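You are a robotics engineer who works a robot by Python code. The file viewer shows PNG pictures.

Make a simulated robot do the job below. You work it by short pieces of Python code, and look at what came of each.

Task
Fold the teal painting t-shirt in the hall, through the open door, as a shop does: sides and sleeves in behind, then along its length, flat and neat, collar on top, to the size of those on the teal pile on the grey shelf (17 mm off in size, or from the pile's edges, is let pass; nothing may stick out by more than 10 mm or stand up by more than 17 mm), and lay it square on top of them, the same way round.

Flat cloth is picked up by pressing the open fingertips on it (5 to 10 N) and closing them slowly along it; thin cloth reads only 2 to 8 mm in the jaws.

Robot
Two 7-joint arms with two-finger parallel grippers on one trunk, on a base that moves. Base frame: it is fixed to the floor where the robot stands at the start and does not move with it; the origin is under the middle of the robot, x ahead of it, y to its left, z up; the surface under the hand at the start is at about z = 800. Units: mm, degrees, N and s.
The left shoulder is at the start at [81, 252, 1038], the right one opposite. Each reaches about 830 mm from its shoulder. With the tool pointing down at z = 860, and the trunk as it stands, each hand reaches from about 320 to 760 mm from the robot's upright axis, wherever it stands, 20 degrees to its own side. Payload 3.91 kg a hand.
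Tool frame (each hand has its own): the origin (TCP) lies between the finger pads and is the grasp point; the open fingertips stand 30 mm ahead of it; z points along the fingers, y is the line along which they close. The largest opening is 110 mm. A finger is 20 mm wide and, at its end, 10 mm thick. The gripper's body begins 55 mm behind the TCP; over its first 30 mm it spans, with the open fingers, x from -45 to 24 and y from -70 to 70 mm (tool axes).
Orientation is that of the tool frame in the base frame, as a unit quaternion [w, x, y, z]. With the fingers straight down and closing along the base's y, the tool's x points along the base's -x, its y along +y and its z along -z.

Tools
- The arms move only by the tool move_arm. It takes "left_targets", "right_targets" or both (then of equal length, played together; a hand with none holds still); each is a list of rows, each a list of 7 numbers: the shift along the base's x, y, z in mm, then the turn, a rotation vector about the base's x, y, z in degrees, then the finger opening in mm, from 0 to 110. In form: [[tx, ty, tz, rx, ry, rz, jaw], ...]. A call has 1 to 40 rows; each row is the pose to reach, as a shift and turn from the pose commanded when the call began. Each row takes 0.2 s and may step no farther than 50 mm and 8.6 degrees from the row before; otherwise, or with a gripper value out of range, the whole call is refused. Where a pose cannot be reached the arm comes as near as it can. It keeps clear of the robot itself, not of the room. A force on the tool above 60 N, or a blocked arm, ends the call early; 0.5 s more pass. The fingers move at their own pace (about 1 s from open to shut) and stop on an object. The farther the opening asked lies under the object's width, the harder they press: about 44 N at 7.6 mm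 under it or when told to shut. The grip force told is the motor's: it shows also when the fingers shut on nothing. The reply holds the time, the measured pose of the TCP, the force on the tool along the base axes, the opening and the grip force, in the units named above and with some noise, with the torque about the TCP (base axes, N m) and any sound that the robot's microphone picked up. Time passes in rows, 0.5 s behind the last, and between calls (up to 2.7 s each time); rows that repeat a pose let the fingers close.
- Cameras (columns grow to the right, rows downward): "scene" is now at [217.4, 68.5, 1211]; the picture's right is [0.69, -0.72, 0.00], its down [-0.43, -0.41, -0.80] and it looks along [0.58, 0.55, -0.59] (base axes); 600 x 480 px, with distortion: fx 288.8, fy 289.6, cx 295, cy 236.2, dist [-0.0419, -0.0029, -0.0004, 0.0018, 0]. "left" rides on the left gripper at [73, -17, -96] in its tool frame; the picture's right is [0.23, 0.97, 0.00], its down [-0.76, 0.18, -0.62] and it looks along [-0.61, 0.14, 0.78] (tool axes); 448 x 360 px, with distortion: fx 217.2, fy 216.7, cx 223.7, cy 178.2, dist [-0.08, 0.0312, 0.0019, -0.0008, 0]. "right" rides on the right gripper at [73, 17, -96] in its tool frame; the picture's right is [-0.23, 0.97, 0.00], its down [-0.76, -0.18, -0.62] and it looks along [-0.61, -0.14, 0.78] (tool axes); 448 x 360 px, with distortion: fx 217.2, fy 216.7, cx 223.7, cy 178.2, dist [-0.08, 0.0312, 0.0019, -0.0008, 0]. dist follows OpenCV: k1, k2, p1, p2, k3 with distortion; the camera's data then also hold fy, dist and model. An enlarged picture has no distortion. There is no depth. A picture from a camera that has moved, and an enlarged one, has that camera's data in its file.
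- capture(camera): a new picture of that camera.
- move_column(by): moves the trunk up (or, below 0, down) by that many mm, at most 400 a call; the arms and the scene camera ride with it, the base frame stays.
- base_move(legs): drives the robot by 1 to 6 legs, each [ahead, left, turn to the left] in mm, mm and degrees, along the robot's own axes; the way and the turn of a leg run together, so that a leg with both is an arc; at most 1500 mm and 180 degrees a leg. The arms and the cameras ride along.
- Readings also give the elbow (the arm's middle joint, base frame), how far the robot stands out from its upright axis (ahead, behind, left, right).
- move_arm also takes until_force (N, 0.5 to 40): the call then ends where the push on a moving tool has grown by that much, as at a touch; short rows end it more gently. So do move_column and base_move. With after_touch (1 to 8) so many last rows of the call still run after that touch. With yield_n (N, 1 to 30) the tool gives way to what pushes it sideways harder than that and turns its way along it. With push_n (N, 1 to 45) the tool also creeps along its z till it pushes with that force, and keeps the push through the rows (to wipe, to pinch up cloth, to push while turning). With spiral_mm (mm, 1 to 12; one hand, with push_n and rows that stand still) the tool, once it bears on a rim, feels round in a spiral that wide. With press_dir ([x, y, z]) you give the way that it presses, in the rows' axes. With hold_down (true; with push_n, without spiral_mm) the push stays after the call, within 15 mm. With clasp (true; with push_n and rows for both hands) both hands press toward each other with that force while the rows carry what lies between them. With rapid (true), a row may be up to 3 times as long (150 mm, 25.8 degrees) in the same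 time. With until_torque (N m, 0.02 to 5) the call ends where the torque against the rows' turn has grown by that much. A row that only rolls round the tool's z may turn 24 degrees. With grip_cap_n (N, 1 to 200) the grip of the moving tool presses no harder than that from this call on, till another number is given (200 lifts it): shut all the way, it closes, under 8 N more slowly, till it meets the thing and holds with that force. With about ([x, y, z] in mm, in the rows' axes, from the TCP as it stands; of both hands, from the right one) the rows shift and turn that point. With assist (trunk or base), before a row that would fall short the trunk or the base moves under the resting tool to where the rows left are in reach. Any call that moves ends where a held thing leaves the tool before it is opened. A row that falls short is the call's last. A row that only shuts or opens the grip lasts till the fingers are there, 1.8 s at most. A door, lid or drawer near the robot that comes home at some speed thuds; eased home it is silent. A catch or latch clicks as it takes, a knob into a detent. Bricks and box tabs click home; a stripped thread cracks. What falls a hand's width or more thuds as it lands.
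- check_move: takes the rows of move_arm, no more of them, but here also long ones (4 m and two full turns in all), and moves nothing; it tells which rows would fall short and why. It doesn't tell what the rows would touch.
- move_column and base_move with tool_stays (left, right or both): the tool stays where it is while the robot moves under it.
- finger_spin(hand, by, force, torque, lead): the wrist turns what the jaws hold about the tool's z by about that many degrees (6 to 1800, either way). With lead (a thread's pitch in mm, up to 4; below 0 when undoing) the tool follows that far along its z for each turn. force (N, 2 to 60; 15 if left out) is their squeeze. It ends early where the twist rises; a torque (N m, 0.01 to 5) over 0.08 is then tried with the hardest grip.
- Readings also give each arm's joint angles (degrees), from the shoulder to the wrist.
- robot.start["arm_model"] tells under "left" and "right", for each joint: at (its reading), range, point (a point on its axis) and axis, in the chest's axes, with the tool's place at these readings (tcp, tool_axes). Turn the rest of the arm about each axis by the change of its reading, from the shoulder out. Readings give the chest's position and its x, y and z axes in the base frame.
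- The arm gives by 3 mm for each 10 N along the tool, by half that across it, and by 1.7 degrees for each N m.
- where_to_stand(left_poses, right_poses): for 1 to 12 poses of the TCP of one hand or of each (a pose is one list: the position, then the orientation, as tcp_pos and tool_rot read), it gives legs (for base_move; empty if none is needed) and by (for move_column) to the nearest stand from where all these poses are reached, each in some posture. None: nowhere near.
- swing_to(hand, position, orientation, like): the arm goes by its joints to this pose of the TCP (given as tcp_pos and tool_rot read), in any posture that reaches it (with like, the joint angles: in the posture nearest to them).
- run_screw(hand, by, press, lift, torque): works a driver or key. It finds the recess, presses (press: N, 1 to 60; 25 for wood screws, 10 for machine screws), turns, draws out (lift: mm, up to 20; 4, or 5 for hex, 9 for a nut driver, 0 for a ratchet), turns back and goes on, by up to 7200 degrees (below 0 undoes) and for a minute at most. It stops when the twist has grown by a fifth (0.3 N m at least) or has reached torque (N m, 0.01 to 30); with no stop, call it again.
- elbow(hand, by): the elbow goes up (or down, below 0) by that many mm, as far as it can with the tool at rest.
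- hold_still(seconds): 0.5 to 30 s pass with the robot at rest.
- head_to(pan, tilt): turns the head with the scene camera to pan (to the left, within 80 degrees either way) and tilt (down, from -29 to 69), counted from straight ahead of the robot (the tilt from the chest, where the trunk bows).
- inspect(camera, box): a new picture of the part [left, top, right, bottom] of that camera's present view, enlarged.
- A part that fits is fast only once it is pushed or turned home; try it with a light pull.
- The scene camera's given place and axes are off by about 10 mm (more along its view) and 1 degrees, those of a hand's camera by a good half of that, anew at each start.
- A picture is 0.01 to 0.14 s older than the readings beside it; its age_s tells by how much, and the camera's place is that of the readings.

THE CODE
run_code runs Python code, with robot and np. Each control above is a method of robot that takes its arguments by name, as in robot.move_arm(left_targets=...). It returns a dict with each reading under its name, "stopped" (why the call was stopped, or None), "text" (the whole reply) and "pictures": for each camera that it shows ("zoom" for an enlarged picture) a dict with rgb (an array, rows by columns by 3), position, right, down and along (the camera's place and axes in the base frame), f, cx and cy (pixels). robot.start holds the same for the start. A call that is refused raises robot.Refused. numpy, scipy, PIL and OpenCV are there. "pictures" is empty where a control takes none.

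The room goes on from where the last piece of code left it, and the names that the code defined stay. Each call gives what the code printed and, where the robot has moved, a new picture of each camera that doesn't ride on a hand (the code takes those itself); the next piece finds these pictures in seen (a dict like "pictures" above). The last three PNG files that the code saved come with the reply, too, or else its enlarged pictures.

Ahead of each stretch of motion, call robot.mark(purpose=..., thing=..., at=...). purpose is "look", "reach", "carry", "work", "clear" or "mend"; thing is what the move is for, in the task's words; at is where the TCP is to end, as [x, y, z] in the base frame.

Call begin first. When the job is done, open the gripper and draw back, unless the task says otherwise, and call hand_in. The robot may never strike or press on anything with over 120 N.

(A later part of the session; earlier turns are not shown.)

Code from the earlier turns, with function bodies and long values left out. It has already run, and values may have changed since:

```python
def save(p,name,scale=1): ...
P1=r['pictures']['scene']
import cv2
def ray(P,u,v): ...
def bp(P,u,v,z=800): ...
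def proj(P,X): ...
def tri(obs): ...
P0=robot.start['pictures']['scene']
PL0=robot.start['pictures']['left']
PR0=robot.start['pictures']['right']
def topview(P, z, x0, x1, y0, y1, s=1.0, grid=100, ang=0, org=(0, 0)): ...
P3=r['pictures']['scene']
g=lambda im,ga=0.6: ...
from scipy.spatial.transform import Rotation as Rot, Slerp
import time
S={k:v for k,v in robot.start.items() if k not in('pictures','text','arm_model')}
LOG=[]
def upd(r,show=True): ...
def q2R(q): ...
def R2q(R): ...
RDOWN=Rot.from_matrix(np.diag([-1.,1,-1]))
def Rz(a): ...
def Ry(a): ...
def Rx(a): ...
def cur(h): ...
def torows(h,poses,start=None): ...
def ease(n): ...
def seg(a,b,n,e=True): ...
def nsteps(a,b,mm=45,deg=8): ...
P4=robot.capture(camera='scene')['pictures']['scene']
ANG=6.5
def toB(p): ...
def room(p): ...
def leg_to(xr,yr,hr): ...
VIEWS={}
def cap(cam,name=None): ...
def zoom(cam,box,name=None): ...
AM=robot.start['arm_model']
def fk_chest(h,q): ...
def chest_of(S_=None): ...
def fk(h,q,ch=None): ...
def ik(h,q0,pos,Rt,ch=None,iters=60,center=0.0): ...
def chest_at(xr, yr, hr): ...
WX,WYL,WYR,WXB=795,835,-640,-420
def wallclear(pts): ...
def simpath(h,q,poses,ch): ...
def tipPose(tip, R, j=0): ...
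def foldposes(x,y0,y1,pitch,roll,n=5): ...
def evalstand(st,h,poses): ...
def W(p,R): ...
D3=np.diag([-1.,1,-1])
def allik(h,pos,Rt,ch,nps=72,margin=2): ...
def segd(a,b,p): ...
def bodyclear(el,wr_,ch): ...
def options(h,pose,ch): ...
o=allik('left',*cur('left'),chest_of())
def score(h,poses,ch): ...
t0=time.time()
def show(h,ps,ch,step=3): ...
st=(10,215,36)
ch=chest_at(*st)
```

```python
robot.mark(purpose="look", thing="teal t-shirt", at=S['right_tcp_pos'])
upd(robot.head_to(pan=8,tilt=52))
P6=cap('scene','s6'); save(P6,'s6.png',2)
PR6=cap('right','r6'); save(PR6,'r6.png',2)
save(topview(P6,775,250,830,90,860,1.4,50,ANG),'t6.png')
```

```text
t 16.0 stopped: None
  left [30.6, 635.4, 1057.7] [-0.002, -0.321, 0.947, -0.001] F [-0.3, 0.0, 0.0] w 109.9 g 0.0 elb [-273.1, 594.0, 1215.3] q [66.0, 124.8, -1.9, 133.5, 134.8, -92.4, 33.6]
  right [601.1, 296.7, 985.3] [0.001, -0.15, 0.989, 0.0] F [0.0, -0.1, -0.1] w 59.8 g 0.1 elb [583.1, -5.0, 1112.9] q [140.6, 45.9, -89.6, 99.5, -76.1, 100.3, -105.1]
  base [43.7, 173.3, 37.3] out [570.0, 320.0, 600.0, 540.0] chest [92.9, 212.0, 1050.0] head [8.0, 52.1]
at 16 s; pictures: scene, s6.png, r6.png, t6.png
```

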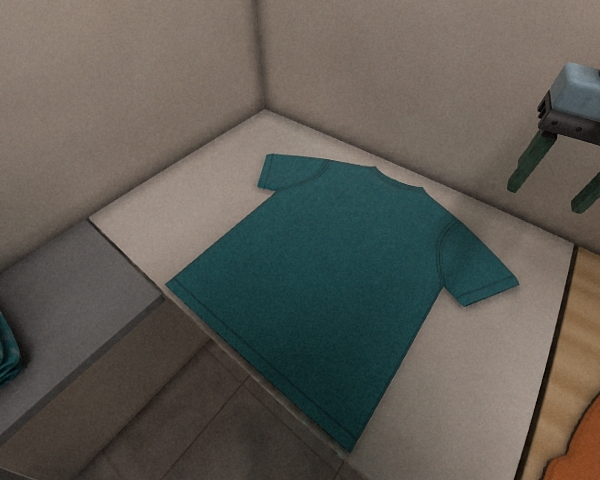

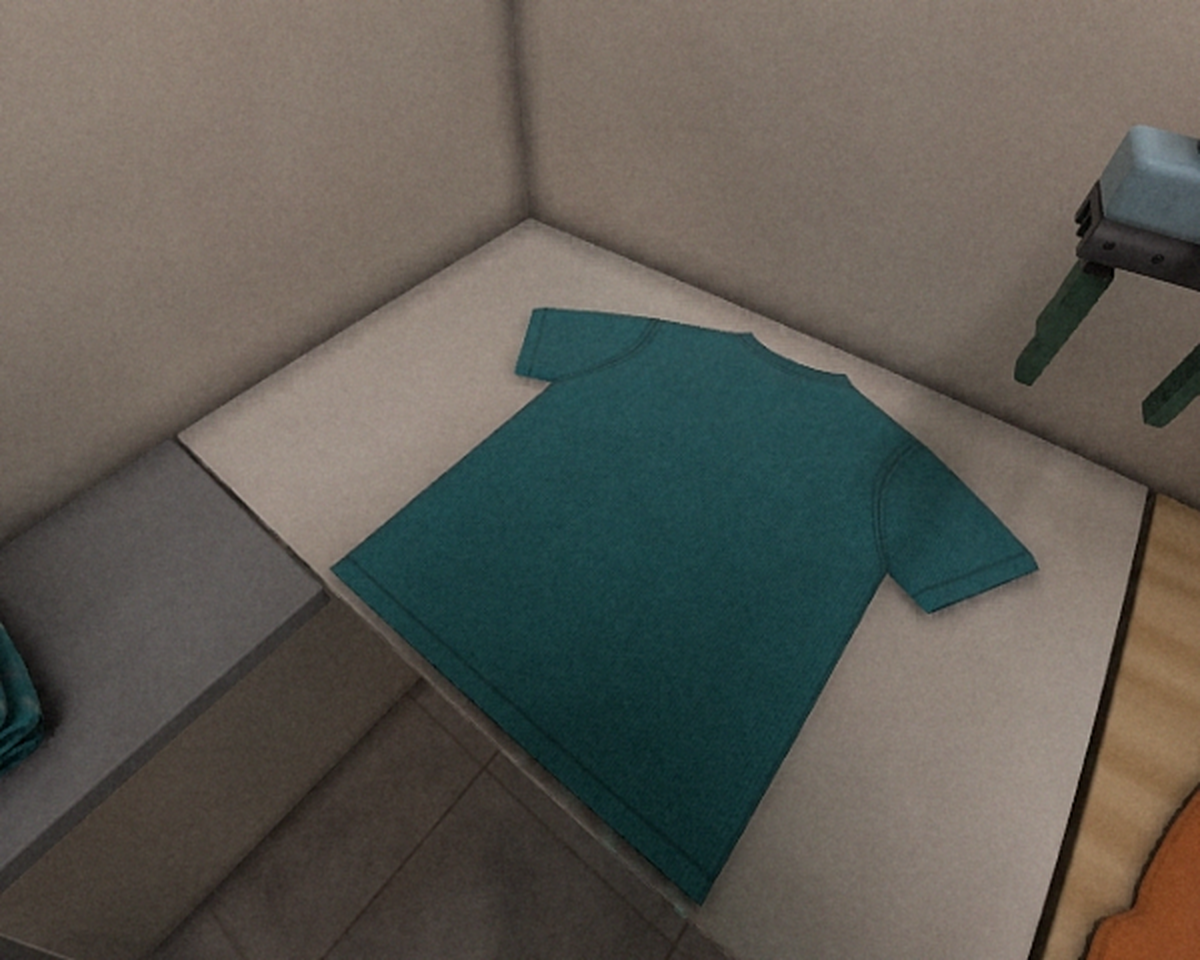

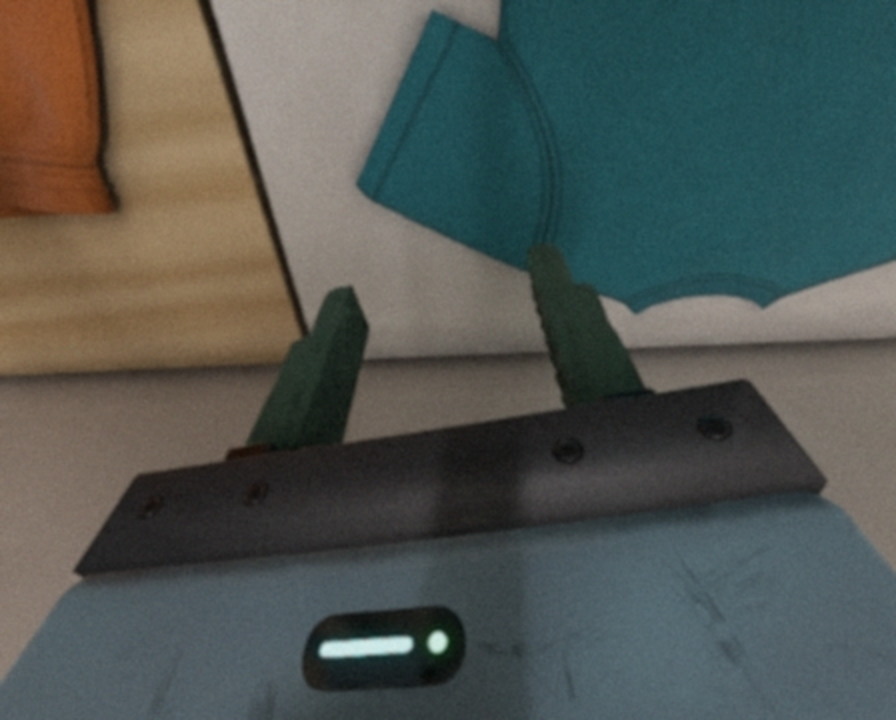

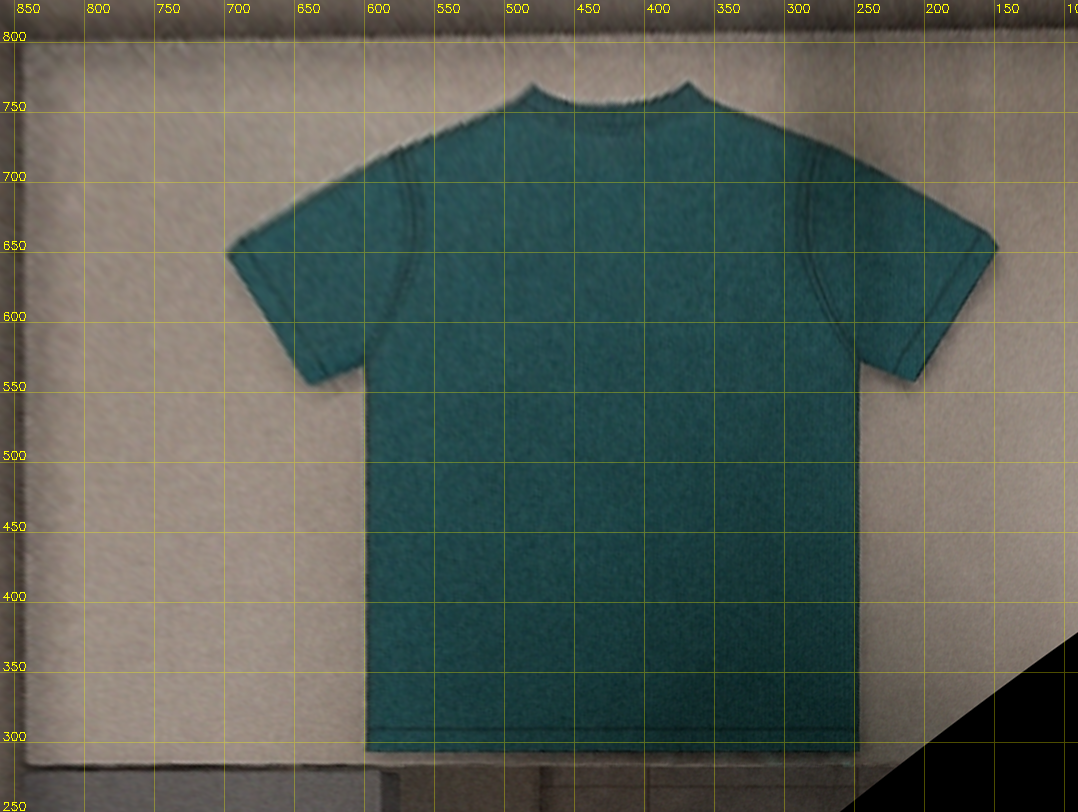

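```python
Za=zoom('scene',[420,220,540,316],'s6_slvR'); save(g(Za['rgb'],0.75),'z1.png',1.5)
Zb=zoom('scene',[300,385,400,465],'s6_hemR'); save(g(Zb['rgb'],0.6),'z2.png',1.5)
Zc=zoom('scene',[240,100,440,260],'s6_top'); Zd=zoom('scene',[75,200,200,300],'s6_hemL')
for n,P in dict(s0=P0,s1=P1,s3=P3,s4=P4).items(): P=dict(P); P['cam']='scene'; P['stand']=0; VIEWS[n]=P
for n,P,c_ in(('l0',PL0,'left'),('r0',PR0,'right')): P=dict(P); P['cam']=c_; P['stand']=0; VIEWS[n]=P
for P in VIEWS.values(): P.setdefault('stand',1)
def tealmap(rgb):
    f=rgb.astype(np.float32)+4; return ((f[...,1]+f[...,2])/2-f[...,0])/(f.sum(-1)/3)
PTS=dict(hemL=(294,599),hemR=(294,246),slvR1=(655,147),slvR2=(558,207),pitR=(572,246),colR=(772,368),colL=(770,480),slvL1=(648,698),slvL2=(555,640),pitL=(570,599))
tiles=[];OBS=[]
names=['s0','s1','s3','s4','s5','s6','l0','r0','l5','r6','s6_slvR','s6_hemR','s6_top','s6_hemL']
for vn in names:
    P=VIEWS[vn]; row=[]
    for pn,(x,y) in PTS.items():
        X=toB([x,y,775]); uv=proj(P,X)[0]; H,W_=P['rgb'].shape[:2]
        t=np.zeros((96,96,3),np.uint8)
        if 4<uv[0]<W_-4 and 4<uv[1]<H-4:
            t=topview(P,775,x-24,x+24,y-24,y+24,2,0,ANG)[:96,:96]; t=g(t,0.7)
        row.append(t)
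    row=np.hstack(row).copy(); cv2.putText(row,vn,(2,12),0,0.45,(255,255,0),1); tiles.append(row)
save(np.vstack(tiles),'z3.png')
```

```text
at 16 s; pictures: z1.png, z2.png, z3.png
```

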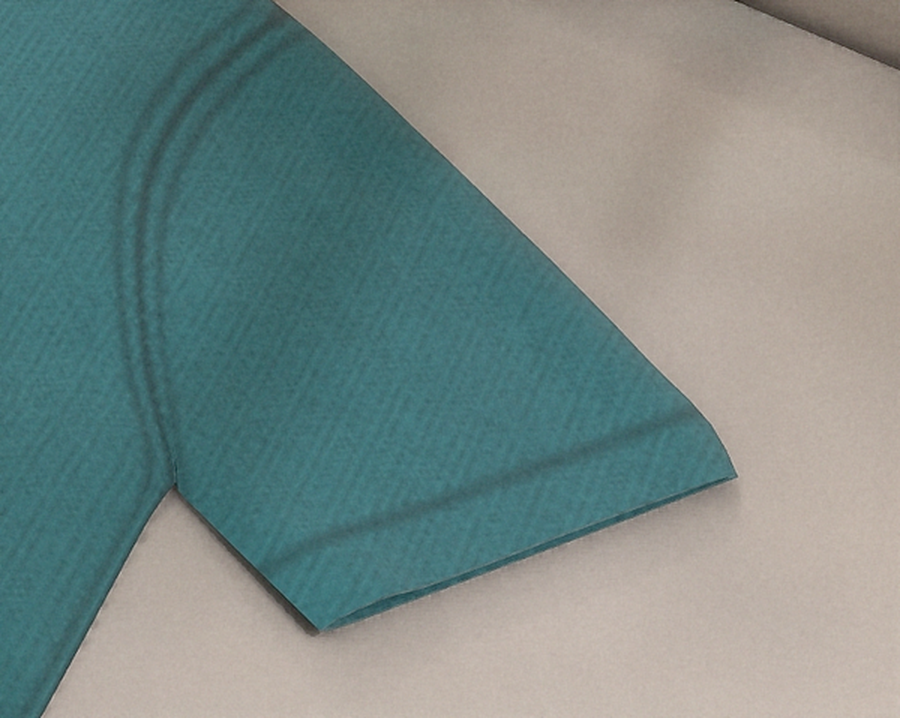

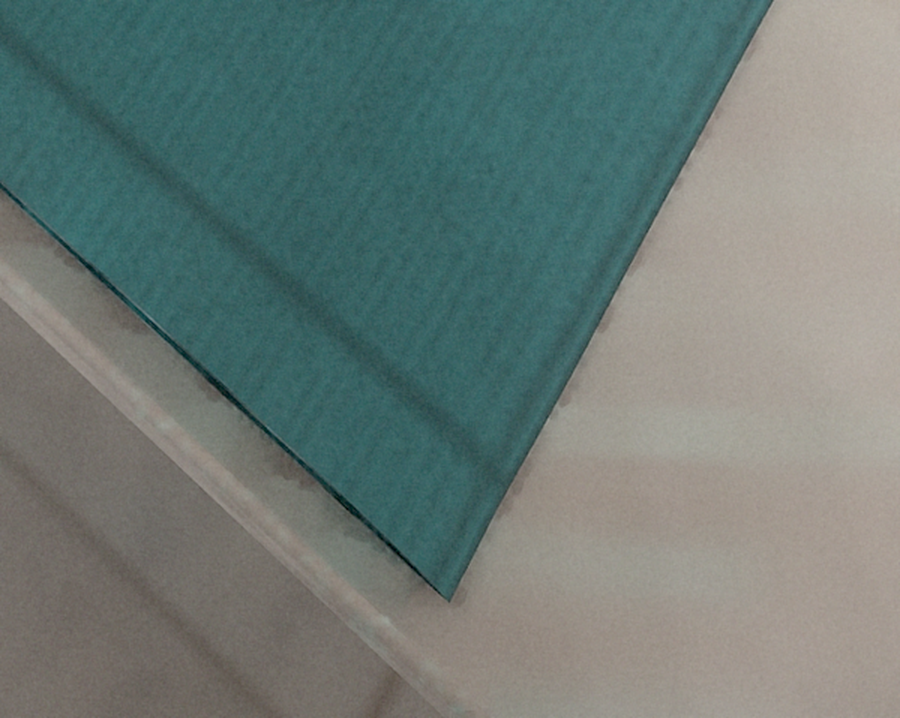

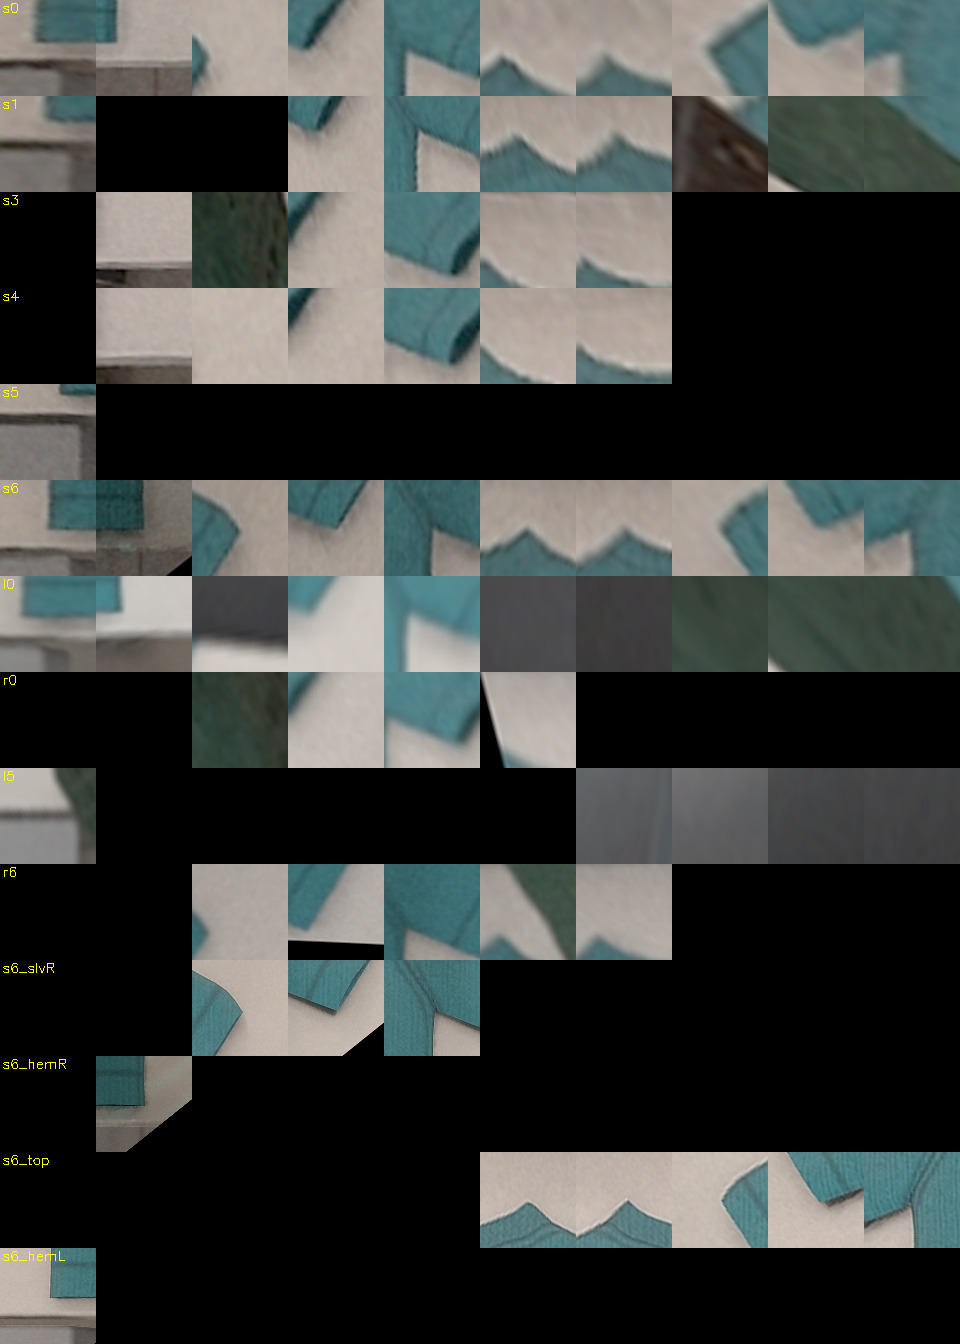

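```python
from scipy.optimize import least_squares
CAL={'scene':np.zeros(6),'left':np.zeros(6),'right':np.zeros(6)}
def corr(P,cal=None,extra=None):
    c=(cal or CAL)[P['cam']]; M=np.array([P['right'],P['down'],P['along']]).T
    U,_,Vt=np.linalg.svd(M); M=U@Vt
    M2=M@Rot.from_rotvec(np.radians(c[3:6])).as_matrix(); pos=np.array(P['position'])+M@c[:3]
    if extra is not None:
        Re=Rot.from_rotvec(np.radians(extra[3:6])).as_matrix(); M2=Re@M2; pos=pos+extra[:3]
    Q=dict(P); Q['position']=pos; Q['right'],Q['down'],Q['along']=M2.T; return Q
def tm(im): return np.clip(tealmap(im),-0.15,0.45).astype(np.float32)
z0=795
X0={pn:bp(P6,*proj(P6,toB([x,y,775]))[0],z0) for pn,(x,y) in PTS.items()}
vis=dict(s0='hemL hemR slvR1 slvR2 pitR colR colL slvL1 slvL2 pitL',s1='hemL slvR2 pitR colR colL',s3='hemR slvR2 pitR colR colL',s4='hemR slvR1 slvR2 pitR colR colL',s5='hemL',s6='hemL hemR slvR1 slvR2 pitR colR colL slvL1 slvL2 pitL',l0='hemL hemR slvR2 pitR',r0='slvR2 pitR',r6='slvR1 slvR2 pitR colR colL')
OBS=[];tiles=[]
for vn,pl in vis.items():
    P=VIEWS[vn]; row=[np.zeros((80,80,3),np.uint8) for _ in PTS]
    for pn in pl.split():
        x,y,_=room(X0[pn]); T=tm(topview(P6,z0,x-12,x+12,y-12,y+12,2,0,ANG)); I=tm(topview(P,z0,x-34,x+34,y-34,y+34,2,0,ANG))
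        m=cv2.matchTemplate(I,T,cv2.TM_CCOEFF_NORMED); i,j=np.unravel_index(m.argmax(),m.shape)
        xx=x+34-i/2-12; yy=y+34-j/2-12
        uv=proj(P,toB([xx,yy,z0]))[0]; OBS.append((vn,pn,uv))
        t=g(topview(P,z0,xx-20,xx+20,yy-20,yy+20,2,0,ANG)[:80,:80],0.7).copy(); cv2.circle(t,(40,40),1,(255,0,0),-1); row[list(PTS).index(pn)]=t
        print(vn,pn,round(xx-x,1),round(yy-y,1),round(float(m.max()),2),end=' | ')
    tiles.append(np.hstack(row)); print()
save(np.vstack(tiles),'z3.png',1.3)
```

```text
s0 hemL 3.0 -4.5 0.99 | s0 hemR 2.5 1.5 0.98 | s0 slvR1 -3.5 3.0 0.99 | s0 slvR2 -1.0 2.0 0.99 | s0 pitR -1.5 1.0 0.99 | s0 colR -3.5 -1.0 0.99 | s0 colL -4.5 -3.5 0.99 | s0 slvL1 -2.5 -5.0 0.99 | s0 slvL2 0.0 -2.5 0.99 | s0 pitL -0.5 -5.5 0.98 | 
s1 hemL 9.0 -6.5 0.99 | s1 slvR2 4.5 -1.5 1.0 | s1 pitR 4.5 -2.5 1.0 | s1 colR 3.5 -4.5 0.99 | s1 colL 3.5 -5.0 0.99 | 
s3 hemR -2.0 10.0 0.98 | s3 slvR2 -5.0 10.0 0.99 | s3 pitR -5.5 9.5 1.0 | s3 colR -9.5 6.0 0.99 | s3 colL -10.0 3.5 0.99 | 
s4 hemR -2.5 10.0 0.98 | s4 slvR1 -5.0 12.0 0.99 | s4 slvR2 -3.0 10.0 0.99 | s4 pitR -3.5 10.0 1.0 | s4 colR -6.5 8.0 0.99 | s4 colL -8.0 6.0 0.99 | 
s5 hemL 14.0 -2.0 0.99 | 
s6 hemL 0.0 0.0 1.0 | s6 hemR 0.0 0.0 1.0 | s6 slvR1 0.0 0.0 1.0 | s6 slvR2 0.0 0.0 1.0 | s6 pitR 0.0 -0.0 1.0 | s6 colR 0.0 0.0 1.0 | s6 colL 0.0 0.0 1.0 | s6 slvL1 0.0 0.0 1.0 | s6 slvL2 0.0 0.0 1.0 | s6 pitL 0.0 0.0 1.0 | 
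l0 hemL 3.5 13.0 1.0 | l0 hemR 6.0 13.0 0.98 | l0 slvR2 3.5 14.5 0.99 | l0 pitR 3.5 14.5 0.98 | 
r0 slvR2 3.0 7.5 0.99 | r0 pitR 2.5 6.5 0.99 | 
r6 slvR1 5.0 13.0 1.0 | r6 slvR2 7.5 10.5 0.98 | r6 pitR 7.0 9.0 1.0 | r6 colR 0.5 6.5 0.99 | r6 colL 0.5 5.0 0.99 |
at 16 s; pictures: z3.png
```

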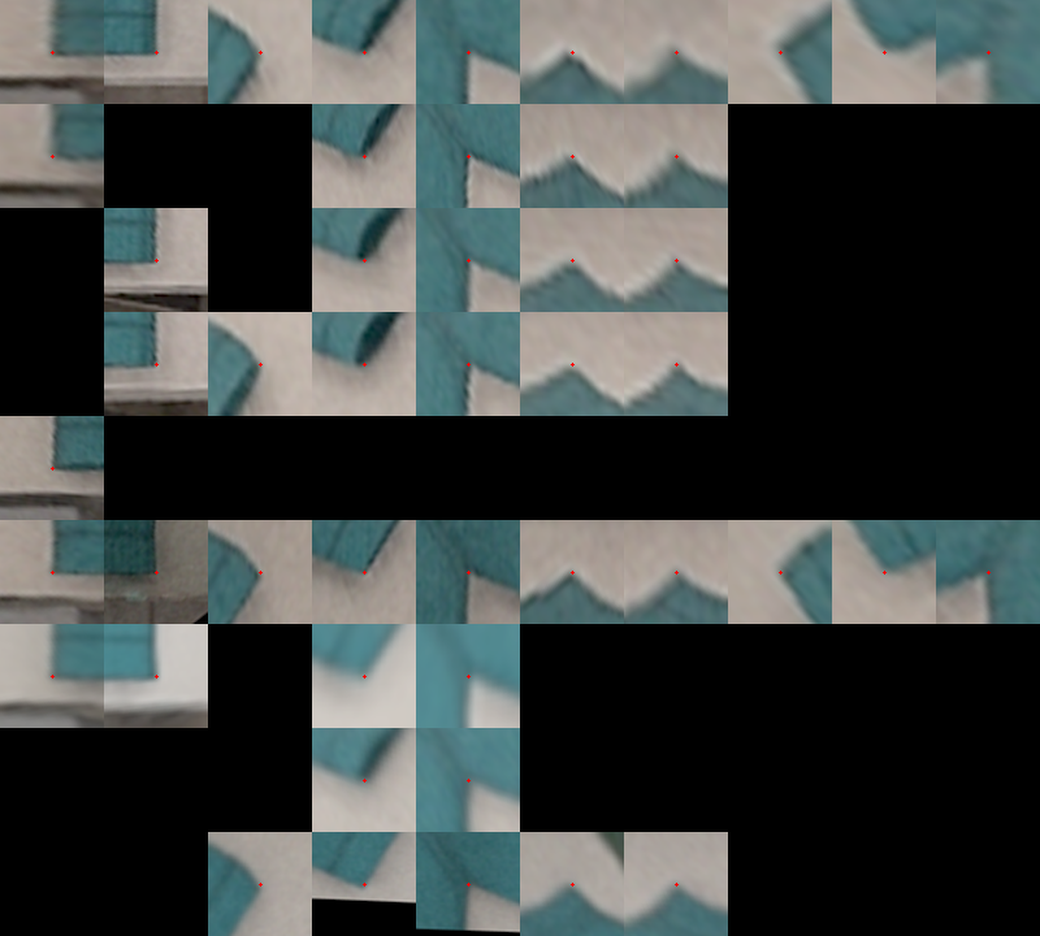

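```python
S0={k:v for k,v in robot.start.items() if k not in('pictures','text','arm_model')}
for n in('s0','s1','s3','l0','r0'): VIEWS[n]['S']=S0
VIEWS['s4']['S']=[l for l in LOG if l.get('time_s',0)>9.5][0]
def tipcorners(Sx,h,side):
    p=np.array(Sx[h+'_tcp_pos']); R=q2R(Sx[h+'_tool_rot']); w=Sx[h+'_width']/2
    return p+R.apply([[a,side*(w+b),30] for a,b in((10,0),(-10,0),(-10,10),(10,10))])
def tipcrop(vn,h,side,cal=True,half=20,sc=6):
    P=corr(VIEWS[vn]) if cal else VIEWS[vn]; uv=proj(P,tipcorners(P['S'],h,side)); c=np.round(uv.mean(0)).astype(int)
    im=np.pad(P['rgb'],((60,60),(60,60),(0,0)))[c[1]-half+60:c[1]+half+60,c[0]-half+60:c[0]+half+60]
    im=cv2.resize(g(im,0.6),None,fx=sc,fy=sc,interpolation=cv2.INTER_CUBIC)
    q=((uv-c+half+0.5)*sc-0.5).astype(np.int32); cv2.polylines(im,[q],True,(255,0,0),1); cv2.circle(im,tuple(map(int,q[0])),3,(255,255,0),1)
    cv2.putText(im,f'{vn} {h[0]} {side}',(2,12),0,0.45,(255,255,0),1); return im
TL=[('s0','left',-1),('s0','right',1),('s1','left',-1),('s1','left',1),('s3','right',1),('s3','right',-1),('s5','left',-1),('s5','left',1),('s6','right',1),('s6','right',-1),('l0','left',1),('l0','left',-1),('r0','right',1),('r0','right',-1),('r6','right',1),('r6','right',-1)]
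def sheet(ims,n=4):
    ims=list(ims)+[np.zeros_like(ims[0])]*(-len(ims)%n); return np.vstack([np.hstack(ims[i:i+n]) for i in range(0,len(ims),n)])
save(sheet([tipcrop(*t) for t in TL]),'z1.png')
```

```text
at 16 s; pictures: z1.png
```

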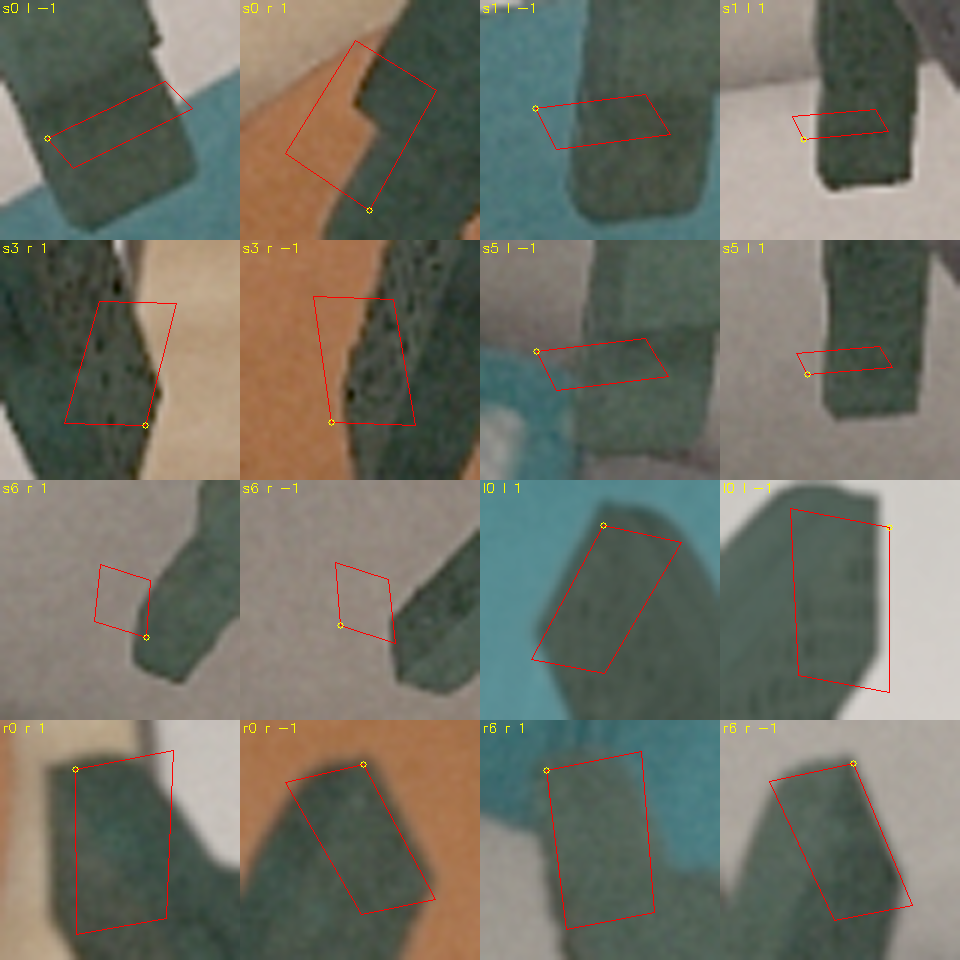

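```python
TIPOBS=[]
for (vn,h,side),off,idx in [(('s0','left',-1),(9,70),(2,3)),(('s1','left',-1),(24,77),(2,3)),(('s1','left',1),(22,52),(0,1)),(('s5','left',-1),(22,73),(2,3)),(('s5','left',1),(23,47),(0,1)),(('s6','right',1),(37,48),(0,3)),(('s6','right',-1),(55,56),(0,3)),(('l0','left',1),(1,-27),(0,1)),(('l0','left',-1),(-10,-34),(0,1)),(('r0','right',1),(-27,-9),(0,1)),(('r0','right',-1),(5,-12),(0,1)),(('r6','right',1),(-20,-10),(0,1)),(('r6','right',-1),(-4,-12),(0,1))]:
    P=VIEWS[vn]; X=tipcorners(P['S'],h,side)[list(idx)].mean(0); TIPOBS.append((vn,h,X,proj(P,X)[0]+np.array(off)/6))
for vn,P in VIEWS.items():
    P['post']={h:h+str(np.round(np.array(P['S'][h+'_joint angles'])/6).astype(int)[[0,1,3]].tolist()) for h in('left','right')}
FREE={}  # extra free 3D points: name -> initial
FOBS=[]
def solveBA(verbose=True,zprior=None):
    global CAL,XB,ZB,HOFF,SOFF
    pn=list(PTS); posts=sorted({P['post'][h] for P in VIEWS.values() if 'post' in P for h in('left','right')}); fn=list(FREE)
    stands=sorted({P['stand'] for P in VIEWS.values() if 'stand' in P})
    def unpack(v):
        cal={c:v[6*i:6*i+6] for i,c in enumerate(('scene','left','right'))}; k=18
        z=v[k]; k+=1
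        X={n:np.r_[v[k+3*i:k+3*i+2],z+v[k+3*i+2]] for i,n in enumerate(pn)}; dz=v[k+2:k+3*len(pn):3]; k+=3*len(pn)
        ho={n:v[k+6*i:k+6*i+6] for i,n in enumerate(posts)}; k+=6*len(posts)
        so={n:v[k+3*i:k+3*i+3] for i,n in enumerate(stands)}; k+=3*len(stands)
        for i,n in enumerate(fn): X[n]=v[k+3*i:k+3*i+3]
        return cal,z,X,dz,ho,so
    def tost(X,P,so):
        s=so[P['stand']]; c=np.r_[P['S']['robot x, y, heading'][:2],0]; return Rz(s[2]).apply(X-c)+c+[s[0],s[1],0]
    def res(v,split=False):
        cal,z,X,dz,ho,so=unpack(v); r=[]; Q={}
        for vn in {o[0] for o in OBS+FOBS+TIPOBS}:
            P=VIEWS[vn]; Q[vn]=corr(P,cal,None if P['cam']=='scene' else ho[P['post'][P['cam']]])
        for vn,n,uv in OBS+FOBS: r.append((proj(Q[vn],tost(X[n],VIEWS[vn],so))[0]-uv)/(0.6*max(1,VIEWS[vn]['f']/500)))
        for vn,h,Xt,uv in TIPOBS:
            P=VIEWS[vn]
            if P['cam']=='scene': r.append((proj(Q[vn],Xt+ho[P['post'][h]][:3])[0]-uv)/1.2)
            else: r.append((proj(corr(P,cal),Xt)[0]-uv)/1.2)
        if split: return r
        r+= [cal['scene']/[7,7,10,.8,.8,.8],cal['left']/[4,4,5,.5,.5,.5],cal['right']/[4,4,5,.5,.5,.5],dz/1.5]
        r+=[o/[2.2,2.2,2.2,.3,.3,.3] for o in ho.values()]+[s/([.01,.01,.001] if n==1 else [1.5,1.5,.2]) for n,s in so.items()]
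        if zprior: r.append([(z-zprior[0])/zprior[1]])
        return np.concatenate(r)
    v0=np.r_[np.zeros(18),795,np.concatenate([np.r_[X0[n][:2],0] for n in pn]),np.zeros(6*len(posts)+3*len(stands)),np.concatenate([FREE[n] for n in fn]) if fn else []]
    o=least_squares(res,v0,loss='soft_l1',f_scale=2,x_scale='jac',max_nfev=30)
    CAL,ZB,XB,dz,HOFF,SOFF=unpack(o.x)
    if verbose:
        cov=np.linalg.pinv(o.jac.T@o.jac); rr=np.array(res(o.x,True))
        print('rms',np.sqrt((rr**2).mean()),'z',ZB,'+-',np.sqrt(cov[18,18])); print({k:np.round(v,2).tolist() for k,v in CAL.items()}); print(HOFF,SOFF)
        for n in XB: print(n,room(XB[n]))
        print([(o_[0],o_[1],np.round(e,1).tolist()) for o_,e in zip(OBS+FOBS+TIPOBS,rr) if np.abs(e).max()>2])
solveBA()
```

```text
rms 0.3137540786739026 z 799.1202270210497 +- 2.1715669844477143
{'scene': [1.17, -10.17, 5.84, 0.18, -0.67, 0.03], 'left': [0.54, 3.15, 0.72, -0.06, -0.04, -0.05], 'right': [0.36, 1.3, -5.85, -0.33, 0.26, 0.23]}
{'left[11, 21, 22]': array([ 0.4, -1. ,  1.3, -0.1, -0. , -0. ]), 'right[23, 8, 17]': array([-1.4,  0.5,  0.8,  0. , -0.2, -0.1]), 'right[25, 2, 18]': array([-0.1,  0.3,  0.2,  0.1, -0. ,  0. ])} {0: array([0.6, 1. , 0. ]), 1: array([-0., -0., -0.])}
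hemL [298.5 594.4 798.9]
hemR [300.4 259.3 799.2]
slvR1 [639.7 169.  798.9]
slvR2 [549.4 224.2 798.8]
pitR [562.3 260.7 799.1]
colR [749.9 376.4 799.4]
colL [748.4 483.  799.2]
slvL1 [633.5 690.8 799.4]
slvL2 [545.8 635.1 799.5]
pitL [560.5 595.5 799. ]
[]
at 16 s; pictures: none, as the robot has not moved
```

```python
C6=corr(VIEWS['s6']); C5=corr(VIEWS['s5']); CL5=corr(VIEWS['l5'])
for n,(u,v) in dict(farL=(530,217),nearL=(177,438),farR=(1148,486),edge1=(335,592),edge2=(690,915),shelfc=(326,585),shelfw=(3,545),shelff=(3,868)).items(): print(n,room(bp(C6,u/2,v/2,796)))
for n,(u,v) in dict(floorwall1=(420,680),floorwall2=(160,948)).items(): print(n,room(bp(C6,u/2,v/2,0)))
for P,u,v in[(C5,0,203),(C5,38,280),(C5,15,305),(C5,113,10),(corr(VIEWS['s1']),3,325)]:
    o,w=ray(P,u,v); o=room(o); w=room(w); print(np.degrees(np.arctan2(w[1],w[0])).round(1), o+w*(-400-o[0])/w[0], o+w*(825-o[1])/w[1])
Zp=corr(VIEWS['pile_s5']); Zl=corr(VIEWS['pile_l5'])
for n,a,b in(('foldwall',(463,126),(162,298)),('foldroom',(392,372),(27,160)),('shwall',(172,57),(394,135)),('colwall',(107,92),(411,50)),('petal',(234,177),(224,127)),('petal2',(277,139),(237,173)),('petal3',(230,232),(175,101)),('petal4',(268,278),(118,108)),('petal5',(340,124),(214,232))):
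    X,e=tri([(Zp,*a),(Zl,*b)]); print(n,room(X),np.array(e))
save(np.hstack([topview(CL5,850,-180,300,540,880,1.6,50,ANG),topview(C5,850,-180,300,540,880,1.6,50,ANG)]),'z1.png')
```

```text
farL [784.  834.1 796. ]
nearL [286.8 826.6 796. ]
farR [789.9 108.4 796. ]
edge1 [289.  575.7 796. ]
edge2 [293.2 260.9 796. ]
shelfc [288. 586. 796.]
shelfw [129.4 833.9 796. ]
shelff [ 41.9 583.7 796. ]
floorwall1 [336.7 829.    0. ]
floorwall2 [-253.7  824.5    0. ]
161.0 [-400.   536.5 1073.6] [-1237.3   825.    835.4]
161.3 [-400.   533.4  932.7] [-1260.5   825.    466.2]
165.7 [-400.   487.8  914.5] [-1720.7   825.    154.6]
139.0 [-400.   824.1 1341. ] [-401.   825.  1341.2]
128.7 [-400.   815.7  742.6] [-407.5  825.   736.2]
foldwall [ 99.8 805.4 845.5] [0.9 0.9]
foldroom [101.4 630.7 844.8] [0.3 0.3]
shwall [-94.  810.8 841.3] [1.6 1.6]
colwall [-116.6  763.4  841.3] [1.5 1.5]
petal [ -9.6 714.1 849.3] [1.2 1.2]
petal2 [  0.6 749.4 850.5] [3.1 3.1]
petal3 [  5.1 675.1 851.4] [0.3 0.3]
petal4 [ 34.8 649.8 857.1] [0.7 0.7]
petal5 [ 32.7 779.4 847.7] [0.1 0.1]
at 16 s; pictures: z1.png
```

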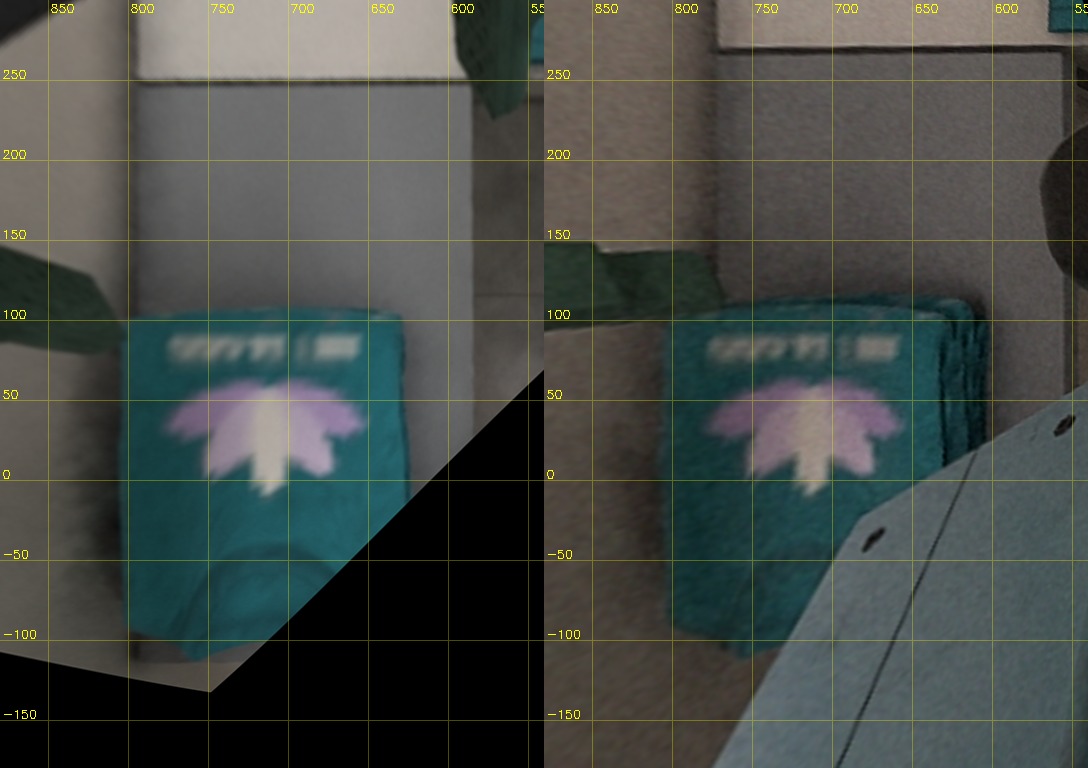

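```python
WX,WYL,WYR,WXB=786,829,-640,-402
def dwall(p):
    p=np.atleast_2d(p)
    back=np.where(p[:,1]>460,p[:,0]-WXB,np.minimum(np.hypot(np.maximum(p[:,0]-WXB,0),460-p[:,1]),p[:,0]+520))
    return np.min([WX-p[:,0],WYL-p[:,1],p[:,1]-WYR,back],0)
def stand_now():
    x,y,h=S['robot x, y, heading']; p=room([x,y]); return (p[0],p[1],h-ANG)
st0=stand_now(); print(st0); chL=chest_at(0,0,0); ch=chest_at(*st0)
res=[]
for px in(340,400,460):
  for py in(60,120,180,240):
    for pz in(900,960):
        pose=(np.array([px,py,pz*1.]),Rz(-25)*RDOWN,60); o=allik('left',pose[0],pose[1],chL)
        if o is None: continue
        o=o[(o[:,10]>8)&(o[:,0]>90)&(o[:,1]<70)]
        for k in o:
            if bodyclear(k[None,7:10],pose[0]+[0,0,190],chL)[0]<10: continue
            m=1e9
            for t in np.linspace(0,1,13):
                R=Rz(st0[2]+(90-st0[2])*t); c=np.array([st0[0],st0[1]+(120-st0[1])*t,0])
                m=min(m,dwall(R.apply(k[7:10])+c)[0]-72,dwall(R.apply(pose[0])+c)[0]-80)
            res.append((m,px,py,pz,*k))
res=np.array(res)
for px in(340,400,460):
  for py in(60,120,180,240):
    for pz in(900,960):
        k=res[(res[:,1]==px)&(res[:,2]==py)&(res[:,3]==pz)]
        if len(k): print(np.round(k[np.argmax(k[:,0])]))
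for ps in foldposes(315,268,408,0,25,3): 
    ps=(ps[0]+[0,0,18],ps[1],0); show('left',ps,chest_at(-10,220,32),2)
```

```text
(np.float64(63.037207039045114), np.float64(167.23902214709508), 30.799999999999997)
[  54.  340.   60.  900.  160.   20. -114.  130.  113.  -63.   72.  345.  339. 1221.   10.]
[  -7.  340.  120.  900.  162.   31. -117.  136.  110.  -65.   67.  322.  403. 1213.    8.]
[ -23.  340.  120.  960.  160.   36. -104.  133.  118.  -77.   65.  315.  423. 1203.   10.]
[  56.  400.   60.  900.  159.   19. -118.  119.  115.  -63.   60.  350.  337. 1216.   11.]
[  41.  400.   60.  960.  162.   22. -110.  116.  121.  -73.   58.  337.  352. 1227.    8.]
[  -3.  400.  120.  900.  161.   30. -120.  125.  112.  -65.   56.  329.  396. 1207.    9.]
[ -20.  400.  120.  960.  158.   34. -107.  122.  116.  -79.   56.  324.  415. 1198.   12.]
[ -40.  400.  180.  900.  158.   43. -118.  129.  107.  -73.   51.  303.  461. 1173.   12.]
[ -46.  400.  180.  960.  160.   45. -110.  126.  115.  -82.   49.  291.  467. 1183.   10.]
[ -62.  400.  240.  900.  161.   54. -123.  130.  106.  -76.   43.  260.  507. 1156.    9.]
[ -66.  400.  240.  960.  132.   57.  -77.  127.  106. -103.   47.  282.  515. 1075.   12.]
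[  76.  460.   60.  900.  160.   16. -124.  107.  121.  -62.   47.  351.  317. 1222.   10.]
[  53.  460.   60.  960.  159.   20. -113.  104.  121.  -75.   48.  348.  340. 1216.   11.]
[  20.  460.  120.  900.  162.   25. -126.  112.  118.  -63.   44.  336.  373. 1216.    8.]
[  -0.  460.  120.  960.  160.   30. -114.  110.  118.  -76.   45.  330.  394. 1208.   10.]
[ -34.  460.  180.  900.  159.   38. -124.  116.  111.  -70.   41.  316.  436. 1186.   11.]
[ -30.  460.  180.  960.  161.   39. -116.  113.  116.  -79.   39.  305.  443. 1195.    9.]
[ -56.  460.  240.  900.  160.   47. -126.  117.  109.  -73.   34.  284.  481. 1170.   10.]
[ -57.  460.  240.  960.  157.   50. -111.  115.  111.  -86.   35.  280.  491. 1158.   13.]
pose [315. 268. 828.] [ 0.  0. -1.]
   q [ 100.  -12.  -78.  104.   71. -111.   78.] el [227. 547. 919.] m [  4. 210.  47.]
   q [ 108.  -11.  -83.  104.   77. -103.   80.] el [236. 560. 956.] m [ 12. 197.  47.]
   q [116. -11. -88. 104.  83. -95.  82.] el [242. 567. 996.] m [ 12. 190.  47.]
   q [123. -11. -93. 104.  89. -87.  82.] el [ 245.  568. 1036.] m [ 12. 189.  47.]
   q [131. -12. -99. 104.  95. -79.  82.] el [ 244.  563. 1076.] m [ 11. 194.  47.]
   q [ 139.  -13. -103.  104.  101.  -71.   81.] el [ 240.  551. 1115.] m [ 10. 206.  47.]
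   q [ 146.  -15. -108.  104.  108.  -63.   79.] el [ 233.  534. 1151.] m [  8. 223.  35.]
   q [ 154.  -18. -113.  104.  115.  -55.   75.] el [ 223.  512. 1183.] m [  5. 245.  12.]
   q [ 100.  -12.  -78.  104. -109.  111. -102.] el [227. 547. 919.] m [  4. 210.  47.]
   q [ 108.  -11.  -83.  104. -103.  103. -100.] el [236. 560. 956.] m [ 12. 197.  47.]
   q [116. -11. -88. 104. -97.  95. -98.] el [242. 567. 996.] m [ 12. 190.  47.]
   q [123. -11. -93. 104. -91.  87. -98.] el [ 245.  568. 1036.] m [ 12. 189.  47.]
   q [131. -12. -99. 104. -85.  79. -98.] el [ 244.  563. 1076.] m [ 11. 194.  47.]
   q [ 139.  -13. -103.  104.  -79.   71.  -99.] el [ 240.  551. 1115.] m [ 10. 206.  47.]
   q [ 146.  -15. -108.  104.  -72.   63. -101.] el [ 233.  534. 1151.] m [  8. 223.  35.]
   q [ 154.  -18. -113.  104.  -65.   55. -105.] el [ 223.  512. 1183.] m [  5. 245.  12.]
pose [315.  344.5 886.8] [ 0.  -0.2 -1. ]
   q [  98.    1.  -62.  113.   79. -112.   72.] el [196. 619. 909.] m [  3. 138.  65.]
   q [ 106.    4.  -68.  113.   84. -103.   73.] el [198. 642. 946.] m [ 12. 115.  65.]
   q [113.   7. -75. 113.  89. -95.  73.] el [199. 658. 987.] m [20. 99. 65.]
   q [121.   8. -82. 113.  95. -86.  73.] el [ 197.  668. 1029.] m [29. 89. 65.]
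   q [129.   9. -89. 113. 100. -77.  72.] el [ 194.  669. 1073.] m [31. 88. 65.]
   q [138.   8. -96. 113. 105. -69.  70.] el [ 189.  664. 1116.] m [31. 93. 65.]
   q [ 146.    7. -103.  113.  112.  -61.   67.] el [ 182.  651. 1157.] m [ 24. 106.  59.]
   q [ 153.    5. -110.  113.  119.  -53.   63.] el [ 175.  632. 1195.] m [ 17. 125.  50.]
   q [ 161.    2. -116.  113.  128.  -46.   56.] el [ 166.  606. 1229.] m [  9. 151.  40.]
   q [ 168.   -2. -122.  113.  140.  -40.   47.] el [ 156.  574. 1258.] m [  2. 183.  20.]
   q [ 102.    2.  -65.  113.  -98.  107. -108.] el [197. 632. 927.] m [  8. 125.  65.]
   q [ 109.    5.  -72.  113.  -93.   99. -107.] el [199. 651. 966.] m [ 16. 106.  65.]
   q [ 117.    7.  -79.  113.  -88.   90. -107.] el [ 198.  664. 1008.] m [25. 93. 65.]
   q [ 125.    9.  -86.  113.  -83.   82. -107.] el [ 196.  669. 1051.] m [31. 88. 65.]
   q [ 133.    9.  -93.  113.  -78.   73. -109.] el [ 192.  668. 1094.] m [31. 89. 65.]
   q [ 142.    8. -100.  113.  -72.   65. -111.] el [ 186.  658. 1137.] m [28. 99. 63.]
   q [ 149.    6. -107.  113.  -65.   57. -115.] el [ 179.  642. 1176.] m [ 21. 115.  54.]
   q [ 157.    3. -113.  113.  -56.   49. -120.] el [ 170.  619. 1213.] m [ 13. 138.  45.]
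   q [ 164.   -0. -119.  113.  -46.   43. -128.] el [ 161.  591. 1244.] m [  6. 166.  30.]
pose [315.  420.7 825.2] [ 0.  -0.4 -0.9]
   q [  79.   12.  -48.  115.   73. -110.   51.] el [109. 649. 822.] m [  5. 108. 164.]
   q [  86.   17.  -56.  115.   79. -101.   53.] el [110. 681. 852.] m [ 14.  76. 165.]
   q [ 93.  21. -64. 115.  84. -93.  54.] el [112. 707. 888.] m [ 22.  50. 165.]
   q [101.  24. -73. 115.  89. -84.  55.] el [115. 726. 928.] m [ 29.  31. 164.]
   q [110.  26. -83. 115.  94. -75.  55.] el [119. 738. 970.] m [ 29.  19. 161.]
   q [119.  26. -93. 115.  99. -67.  54.] el [ 123.  742. 1014.] m [ 29.  15. 158.]
   q [ 128.   25. -102.  115.  105.  -58.   52.] el [ 128.  739. 1058.] m [ 29.  18. 155.]
   q [ 137.   23. -112.  115.  112.  -50.   48.] el [ 133.  728. 1100.] m [ 29.  29. 151.]
   q [ 145.   19. -120.  115.  120.  -42.   43.] el [ 139.  710. 1140.] m [ 25.  47. 148.]
   q [ 152.   15. -128.  115.  132.  -35.   35.] el [ 144.  686. 1176.] m [ 18.  71. 144.]
   q [ 158.    9. -135.  115.  147.  -29.   23.] el [ 150.  655. 1208.] m [ 12. 102. 125.]
   q [  79.   12.  -48.  115. -107.  110. -129.] el [109. 649. 822.] m [  5. 108. 164.]
   q [  86.   17.  -56.  115. -101.  101. -127.] el [110. 681. 852.] m [ 14.  76. 165.]
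   q [  93.   21.  -64.  115.  -96.   93. -126.] el [112. 707. 888.] m [ 22.  50. 165.]
   q [ 101.   24.  -73.  115.  -91.   84. -125.] el [115. 726. 928.] m [ 29.  31. 164.]
   q [ 110.   26.  -83.  115.  -86.   75. -125.] el [119. 738. 970.] m [ 29.  19. 161.]
   q [ 119.   26.  -93.  115.  -81.   67. -126.] el [ 123.  742. 1014.] m [ 29.  15. 158.]
   q [ 128.   25. -102.  115.  -75.   58. -128.] el [ 128.  739. 1058.] m [ 29.  18. 155.]
   q [ 137.   23. -112.  115.  -68.   50. -132.] el [ 133.  728. 1100.] m [ 29.  29. 151.]
   q [ 145.   19. -120.  115.  -60.   42. -137.] el [ 139.  710. 1140.] m [ 25.  47. 148.]
   q [ 152.   15. -128.  115.  -48.   35. -145.] el [ 144.  686. 1176.] m [ 18.  71. 144.]
   q [ 158.    9. -135.  115.  -33.   29. -157.] el [ 150.  655. 1208.] m [ 12. 102. 125.]
at 16 s; pictures: none, as the robot has not moved
```

```python
st0=stand_now(); ch=chest_at(*st0)
pose=(np.array([400,20,940.]),Rz(-30)*RDOWN,60); o=allik('left',pose[0],pose[1],chL)
o=o[(o[:,10]>8)&(o[:,0]>90)&(o[:,1]<70)&(o[:,5]<0)]; print(np.round(o))
qT=o[np.argmin(np.abs(o[:,0]-145))][:7]; q0=np.array(S['left_joint angles'])
for t in np.linspace(0,1,11):
    p,R,pts,_=fk('left',q0+(qT-q0)*t,ch); print(round(t,1),'tcp',p,'el',pts[3],'wr',pts[5],'wall',dwall(np.array([p,pts[3],pts[5]]))-[80,72,62],'body',bodyclear(pts[3][None],pts[5],ch))
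```

```text
[[ 125.   17.  -75.  112.   97. -104.   67.  406.  319. 1053.   11.]
 [ 129.   17.  -79.  112.   99. -100.   66.  404.  324. 1074.   15.]
 [ 133.   18.  -83.  112.  102.  -95.   66.  400.  327. 1095.   20.]
 [ 137.   18.  -88.  112.  104.  -91.   65.  395.  328. 1116.   24.]
 [ 141.   18.  -92.  112.  107.  -87.   63.  389.  328. 1137.   28.]
 [ 146.   18.  -96.  112.  110.  -83.   62.  382.  327. 1158.   24.]
 [ 150.   17. -101.  112.  112.  -79.   60.  375.  324. 1178.   20.]
 [ 154.   17. -105.  112.  115.  -75.   59.  366.  319. 1197.   16.]
 [ 158.   15. -109.  112.  119.  -71.   57.  356.  313. 1215.   12.]
 [ 162.   14. -113.  112.  122.  -67.   54.  346.  306. 1233.    8.]]
0.0 tcp [ 103.   627.  1057.9] el [-203.4  620.6 1214.7] wr [ 103.4  627.6 1248. ] wall [122.  126.6 139.4] body [200.3]
0.1 tcp [ 118.4  640.3 1039.3] el [-208.1  655.4 1157.6] wr [  92.7  666.3 1225.9] wall [108.7 101.6 100.7] body [240.3]
0.2 tcp [ 145.8  644.4 1020.1] el [-192.   688.3 1104.5] wr [ 102.1  694.3 1198.3] wall [104.6  68.7  72.7] body [254.8]
0.3 tcp [ 183.2  637.3 1003.8] el [-157.   717.3 1061. ] wr [ 130.9  708.3 1172.2] wall [111.7  39.7  58.7] body [254.1]
0.4 tcp [226.7 617.8 992.5] el [-106.8  740.1 1031.5] wr [ 174.8  705.4 1153. ] wall [131.2  16.9  61.6] body [245.7]
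0.5 tcp [271.  586.2 986.1] el [ -46.5  754.3 1018.5] wr [ 227.   683.9 1143.2] wall [162.8   2.7  83.1] body [230.3]
0.6 tcp [311.1 545.1 982.5] el [  18.4  757.7 1022.6] wr [ 279.6  644.1 1141.6] wall [203.9  -0.7 122.9] body [210.2]
0.7 tcp [343.5 498.6 978.3] el [  82.4  748.7 1042.2] wr [ 325.8  588.9 1144.6] wall [250.4   8.3 178.1] body [176.1]
0.8 tcp [367.2 452.9 970.3] el [ 140.3  726.5 1074.4] wr [ 361.1  523.2 1146.7] wall [296.1  30.5 243.8] body [131.4]
0.9 tcp [383.7 414.4 957.1] el [ 188.4  691.2 1114.5] wr [ 384.1  454.2 1142.9] wall [322.3  65.8 312.8] body [91.]
1.0 tcp [396.5 389.2 940. ] el [ 224.2  644.  1157.6] wr [ 396.4  389.3 1130. ] wall [309.5 113.  327.6] body [63.4]
at 16 s; pictures: none, as the robot has not moved
```

```python
def inB(p,R): return [float(v) for v in toB(p)],R2q(Rz(ANG)*R)
def fromLocal(p,R,st): return Rz(st[2]).apply(p)+[st[0],st[1],0],Rz(st[2])*R
robot.mark(purpose="reach", thing="teal t-shirt", at=inB(*fromLocal(pose[0],pose[1],(30,100,31)))[0])
upd(robot.base_move(legs=[leg_to(30,100,31)]))
st0=stand_now(); print(st0)
p_,q_=inB(*fromLocal(pose[0],pose[1],st0))
r=upd(robot.swing_to(hand='left',position=p_,orientation=q_,like=[float(v) for v in qT]))
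```

```text
t 17.4 stopped: None
  left [2.6, 563.0, 1058.0] [-0.002, -0.322, 0.947, -0.001] F [0.2, -0.3, 0.4] w 109.9 g 0.0 elb [-299.9, 522.1, 1215.0] q [66.0, 124.8, -1.9, 133.5, 134.8, -92.4, 33.6]
  right [574.0, 225.9, 985.5] [0.001, -0.152, 0.988, 0.001] F [0.0, 0.0, -0.4] w 59.8 g 0.0 elb [557.1, -76.1, 1112.9] q [140.6, 45.9, -89.6, 99.5, -76.1, 100.3, -105.1]
  base [15.0, 99.7, 37.4] out [570.0, 320.0, 600.0, 540.0] chest [66.1, 139.4, 1049.9] head [7.9, 52.1]
(np.float64(26.189938247809113), np.float64(97.36106580443716), 30.9)
Traceback (most recent call last):
  File "code25", line 8, in <module>
    r=upd(robot.swing_to(hand='left',position=p_,orientation=q_,like=[float(v) for v in qT]))
          ~~~~~~~~~~~~~~^^^^^^^^^^^^^^^^^^^^^^^^^^^^^^^^^^^^^^^^^^^^^^^^^^^^^^^^^^^^^^^^^^^^
Refused: it found no way there; nothing moved
at 17 s; pictures: scene
```

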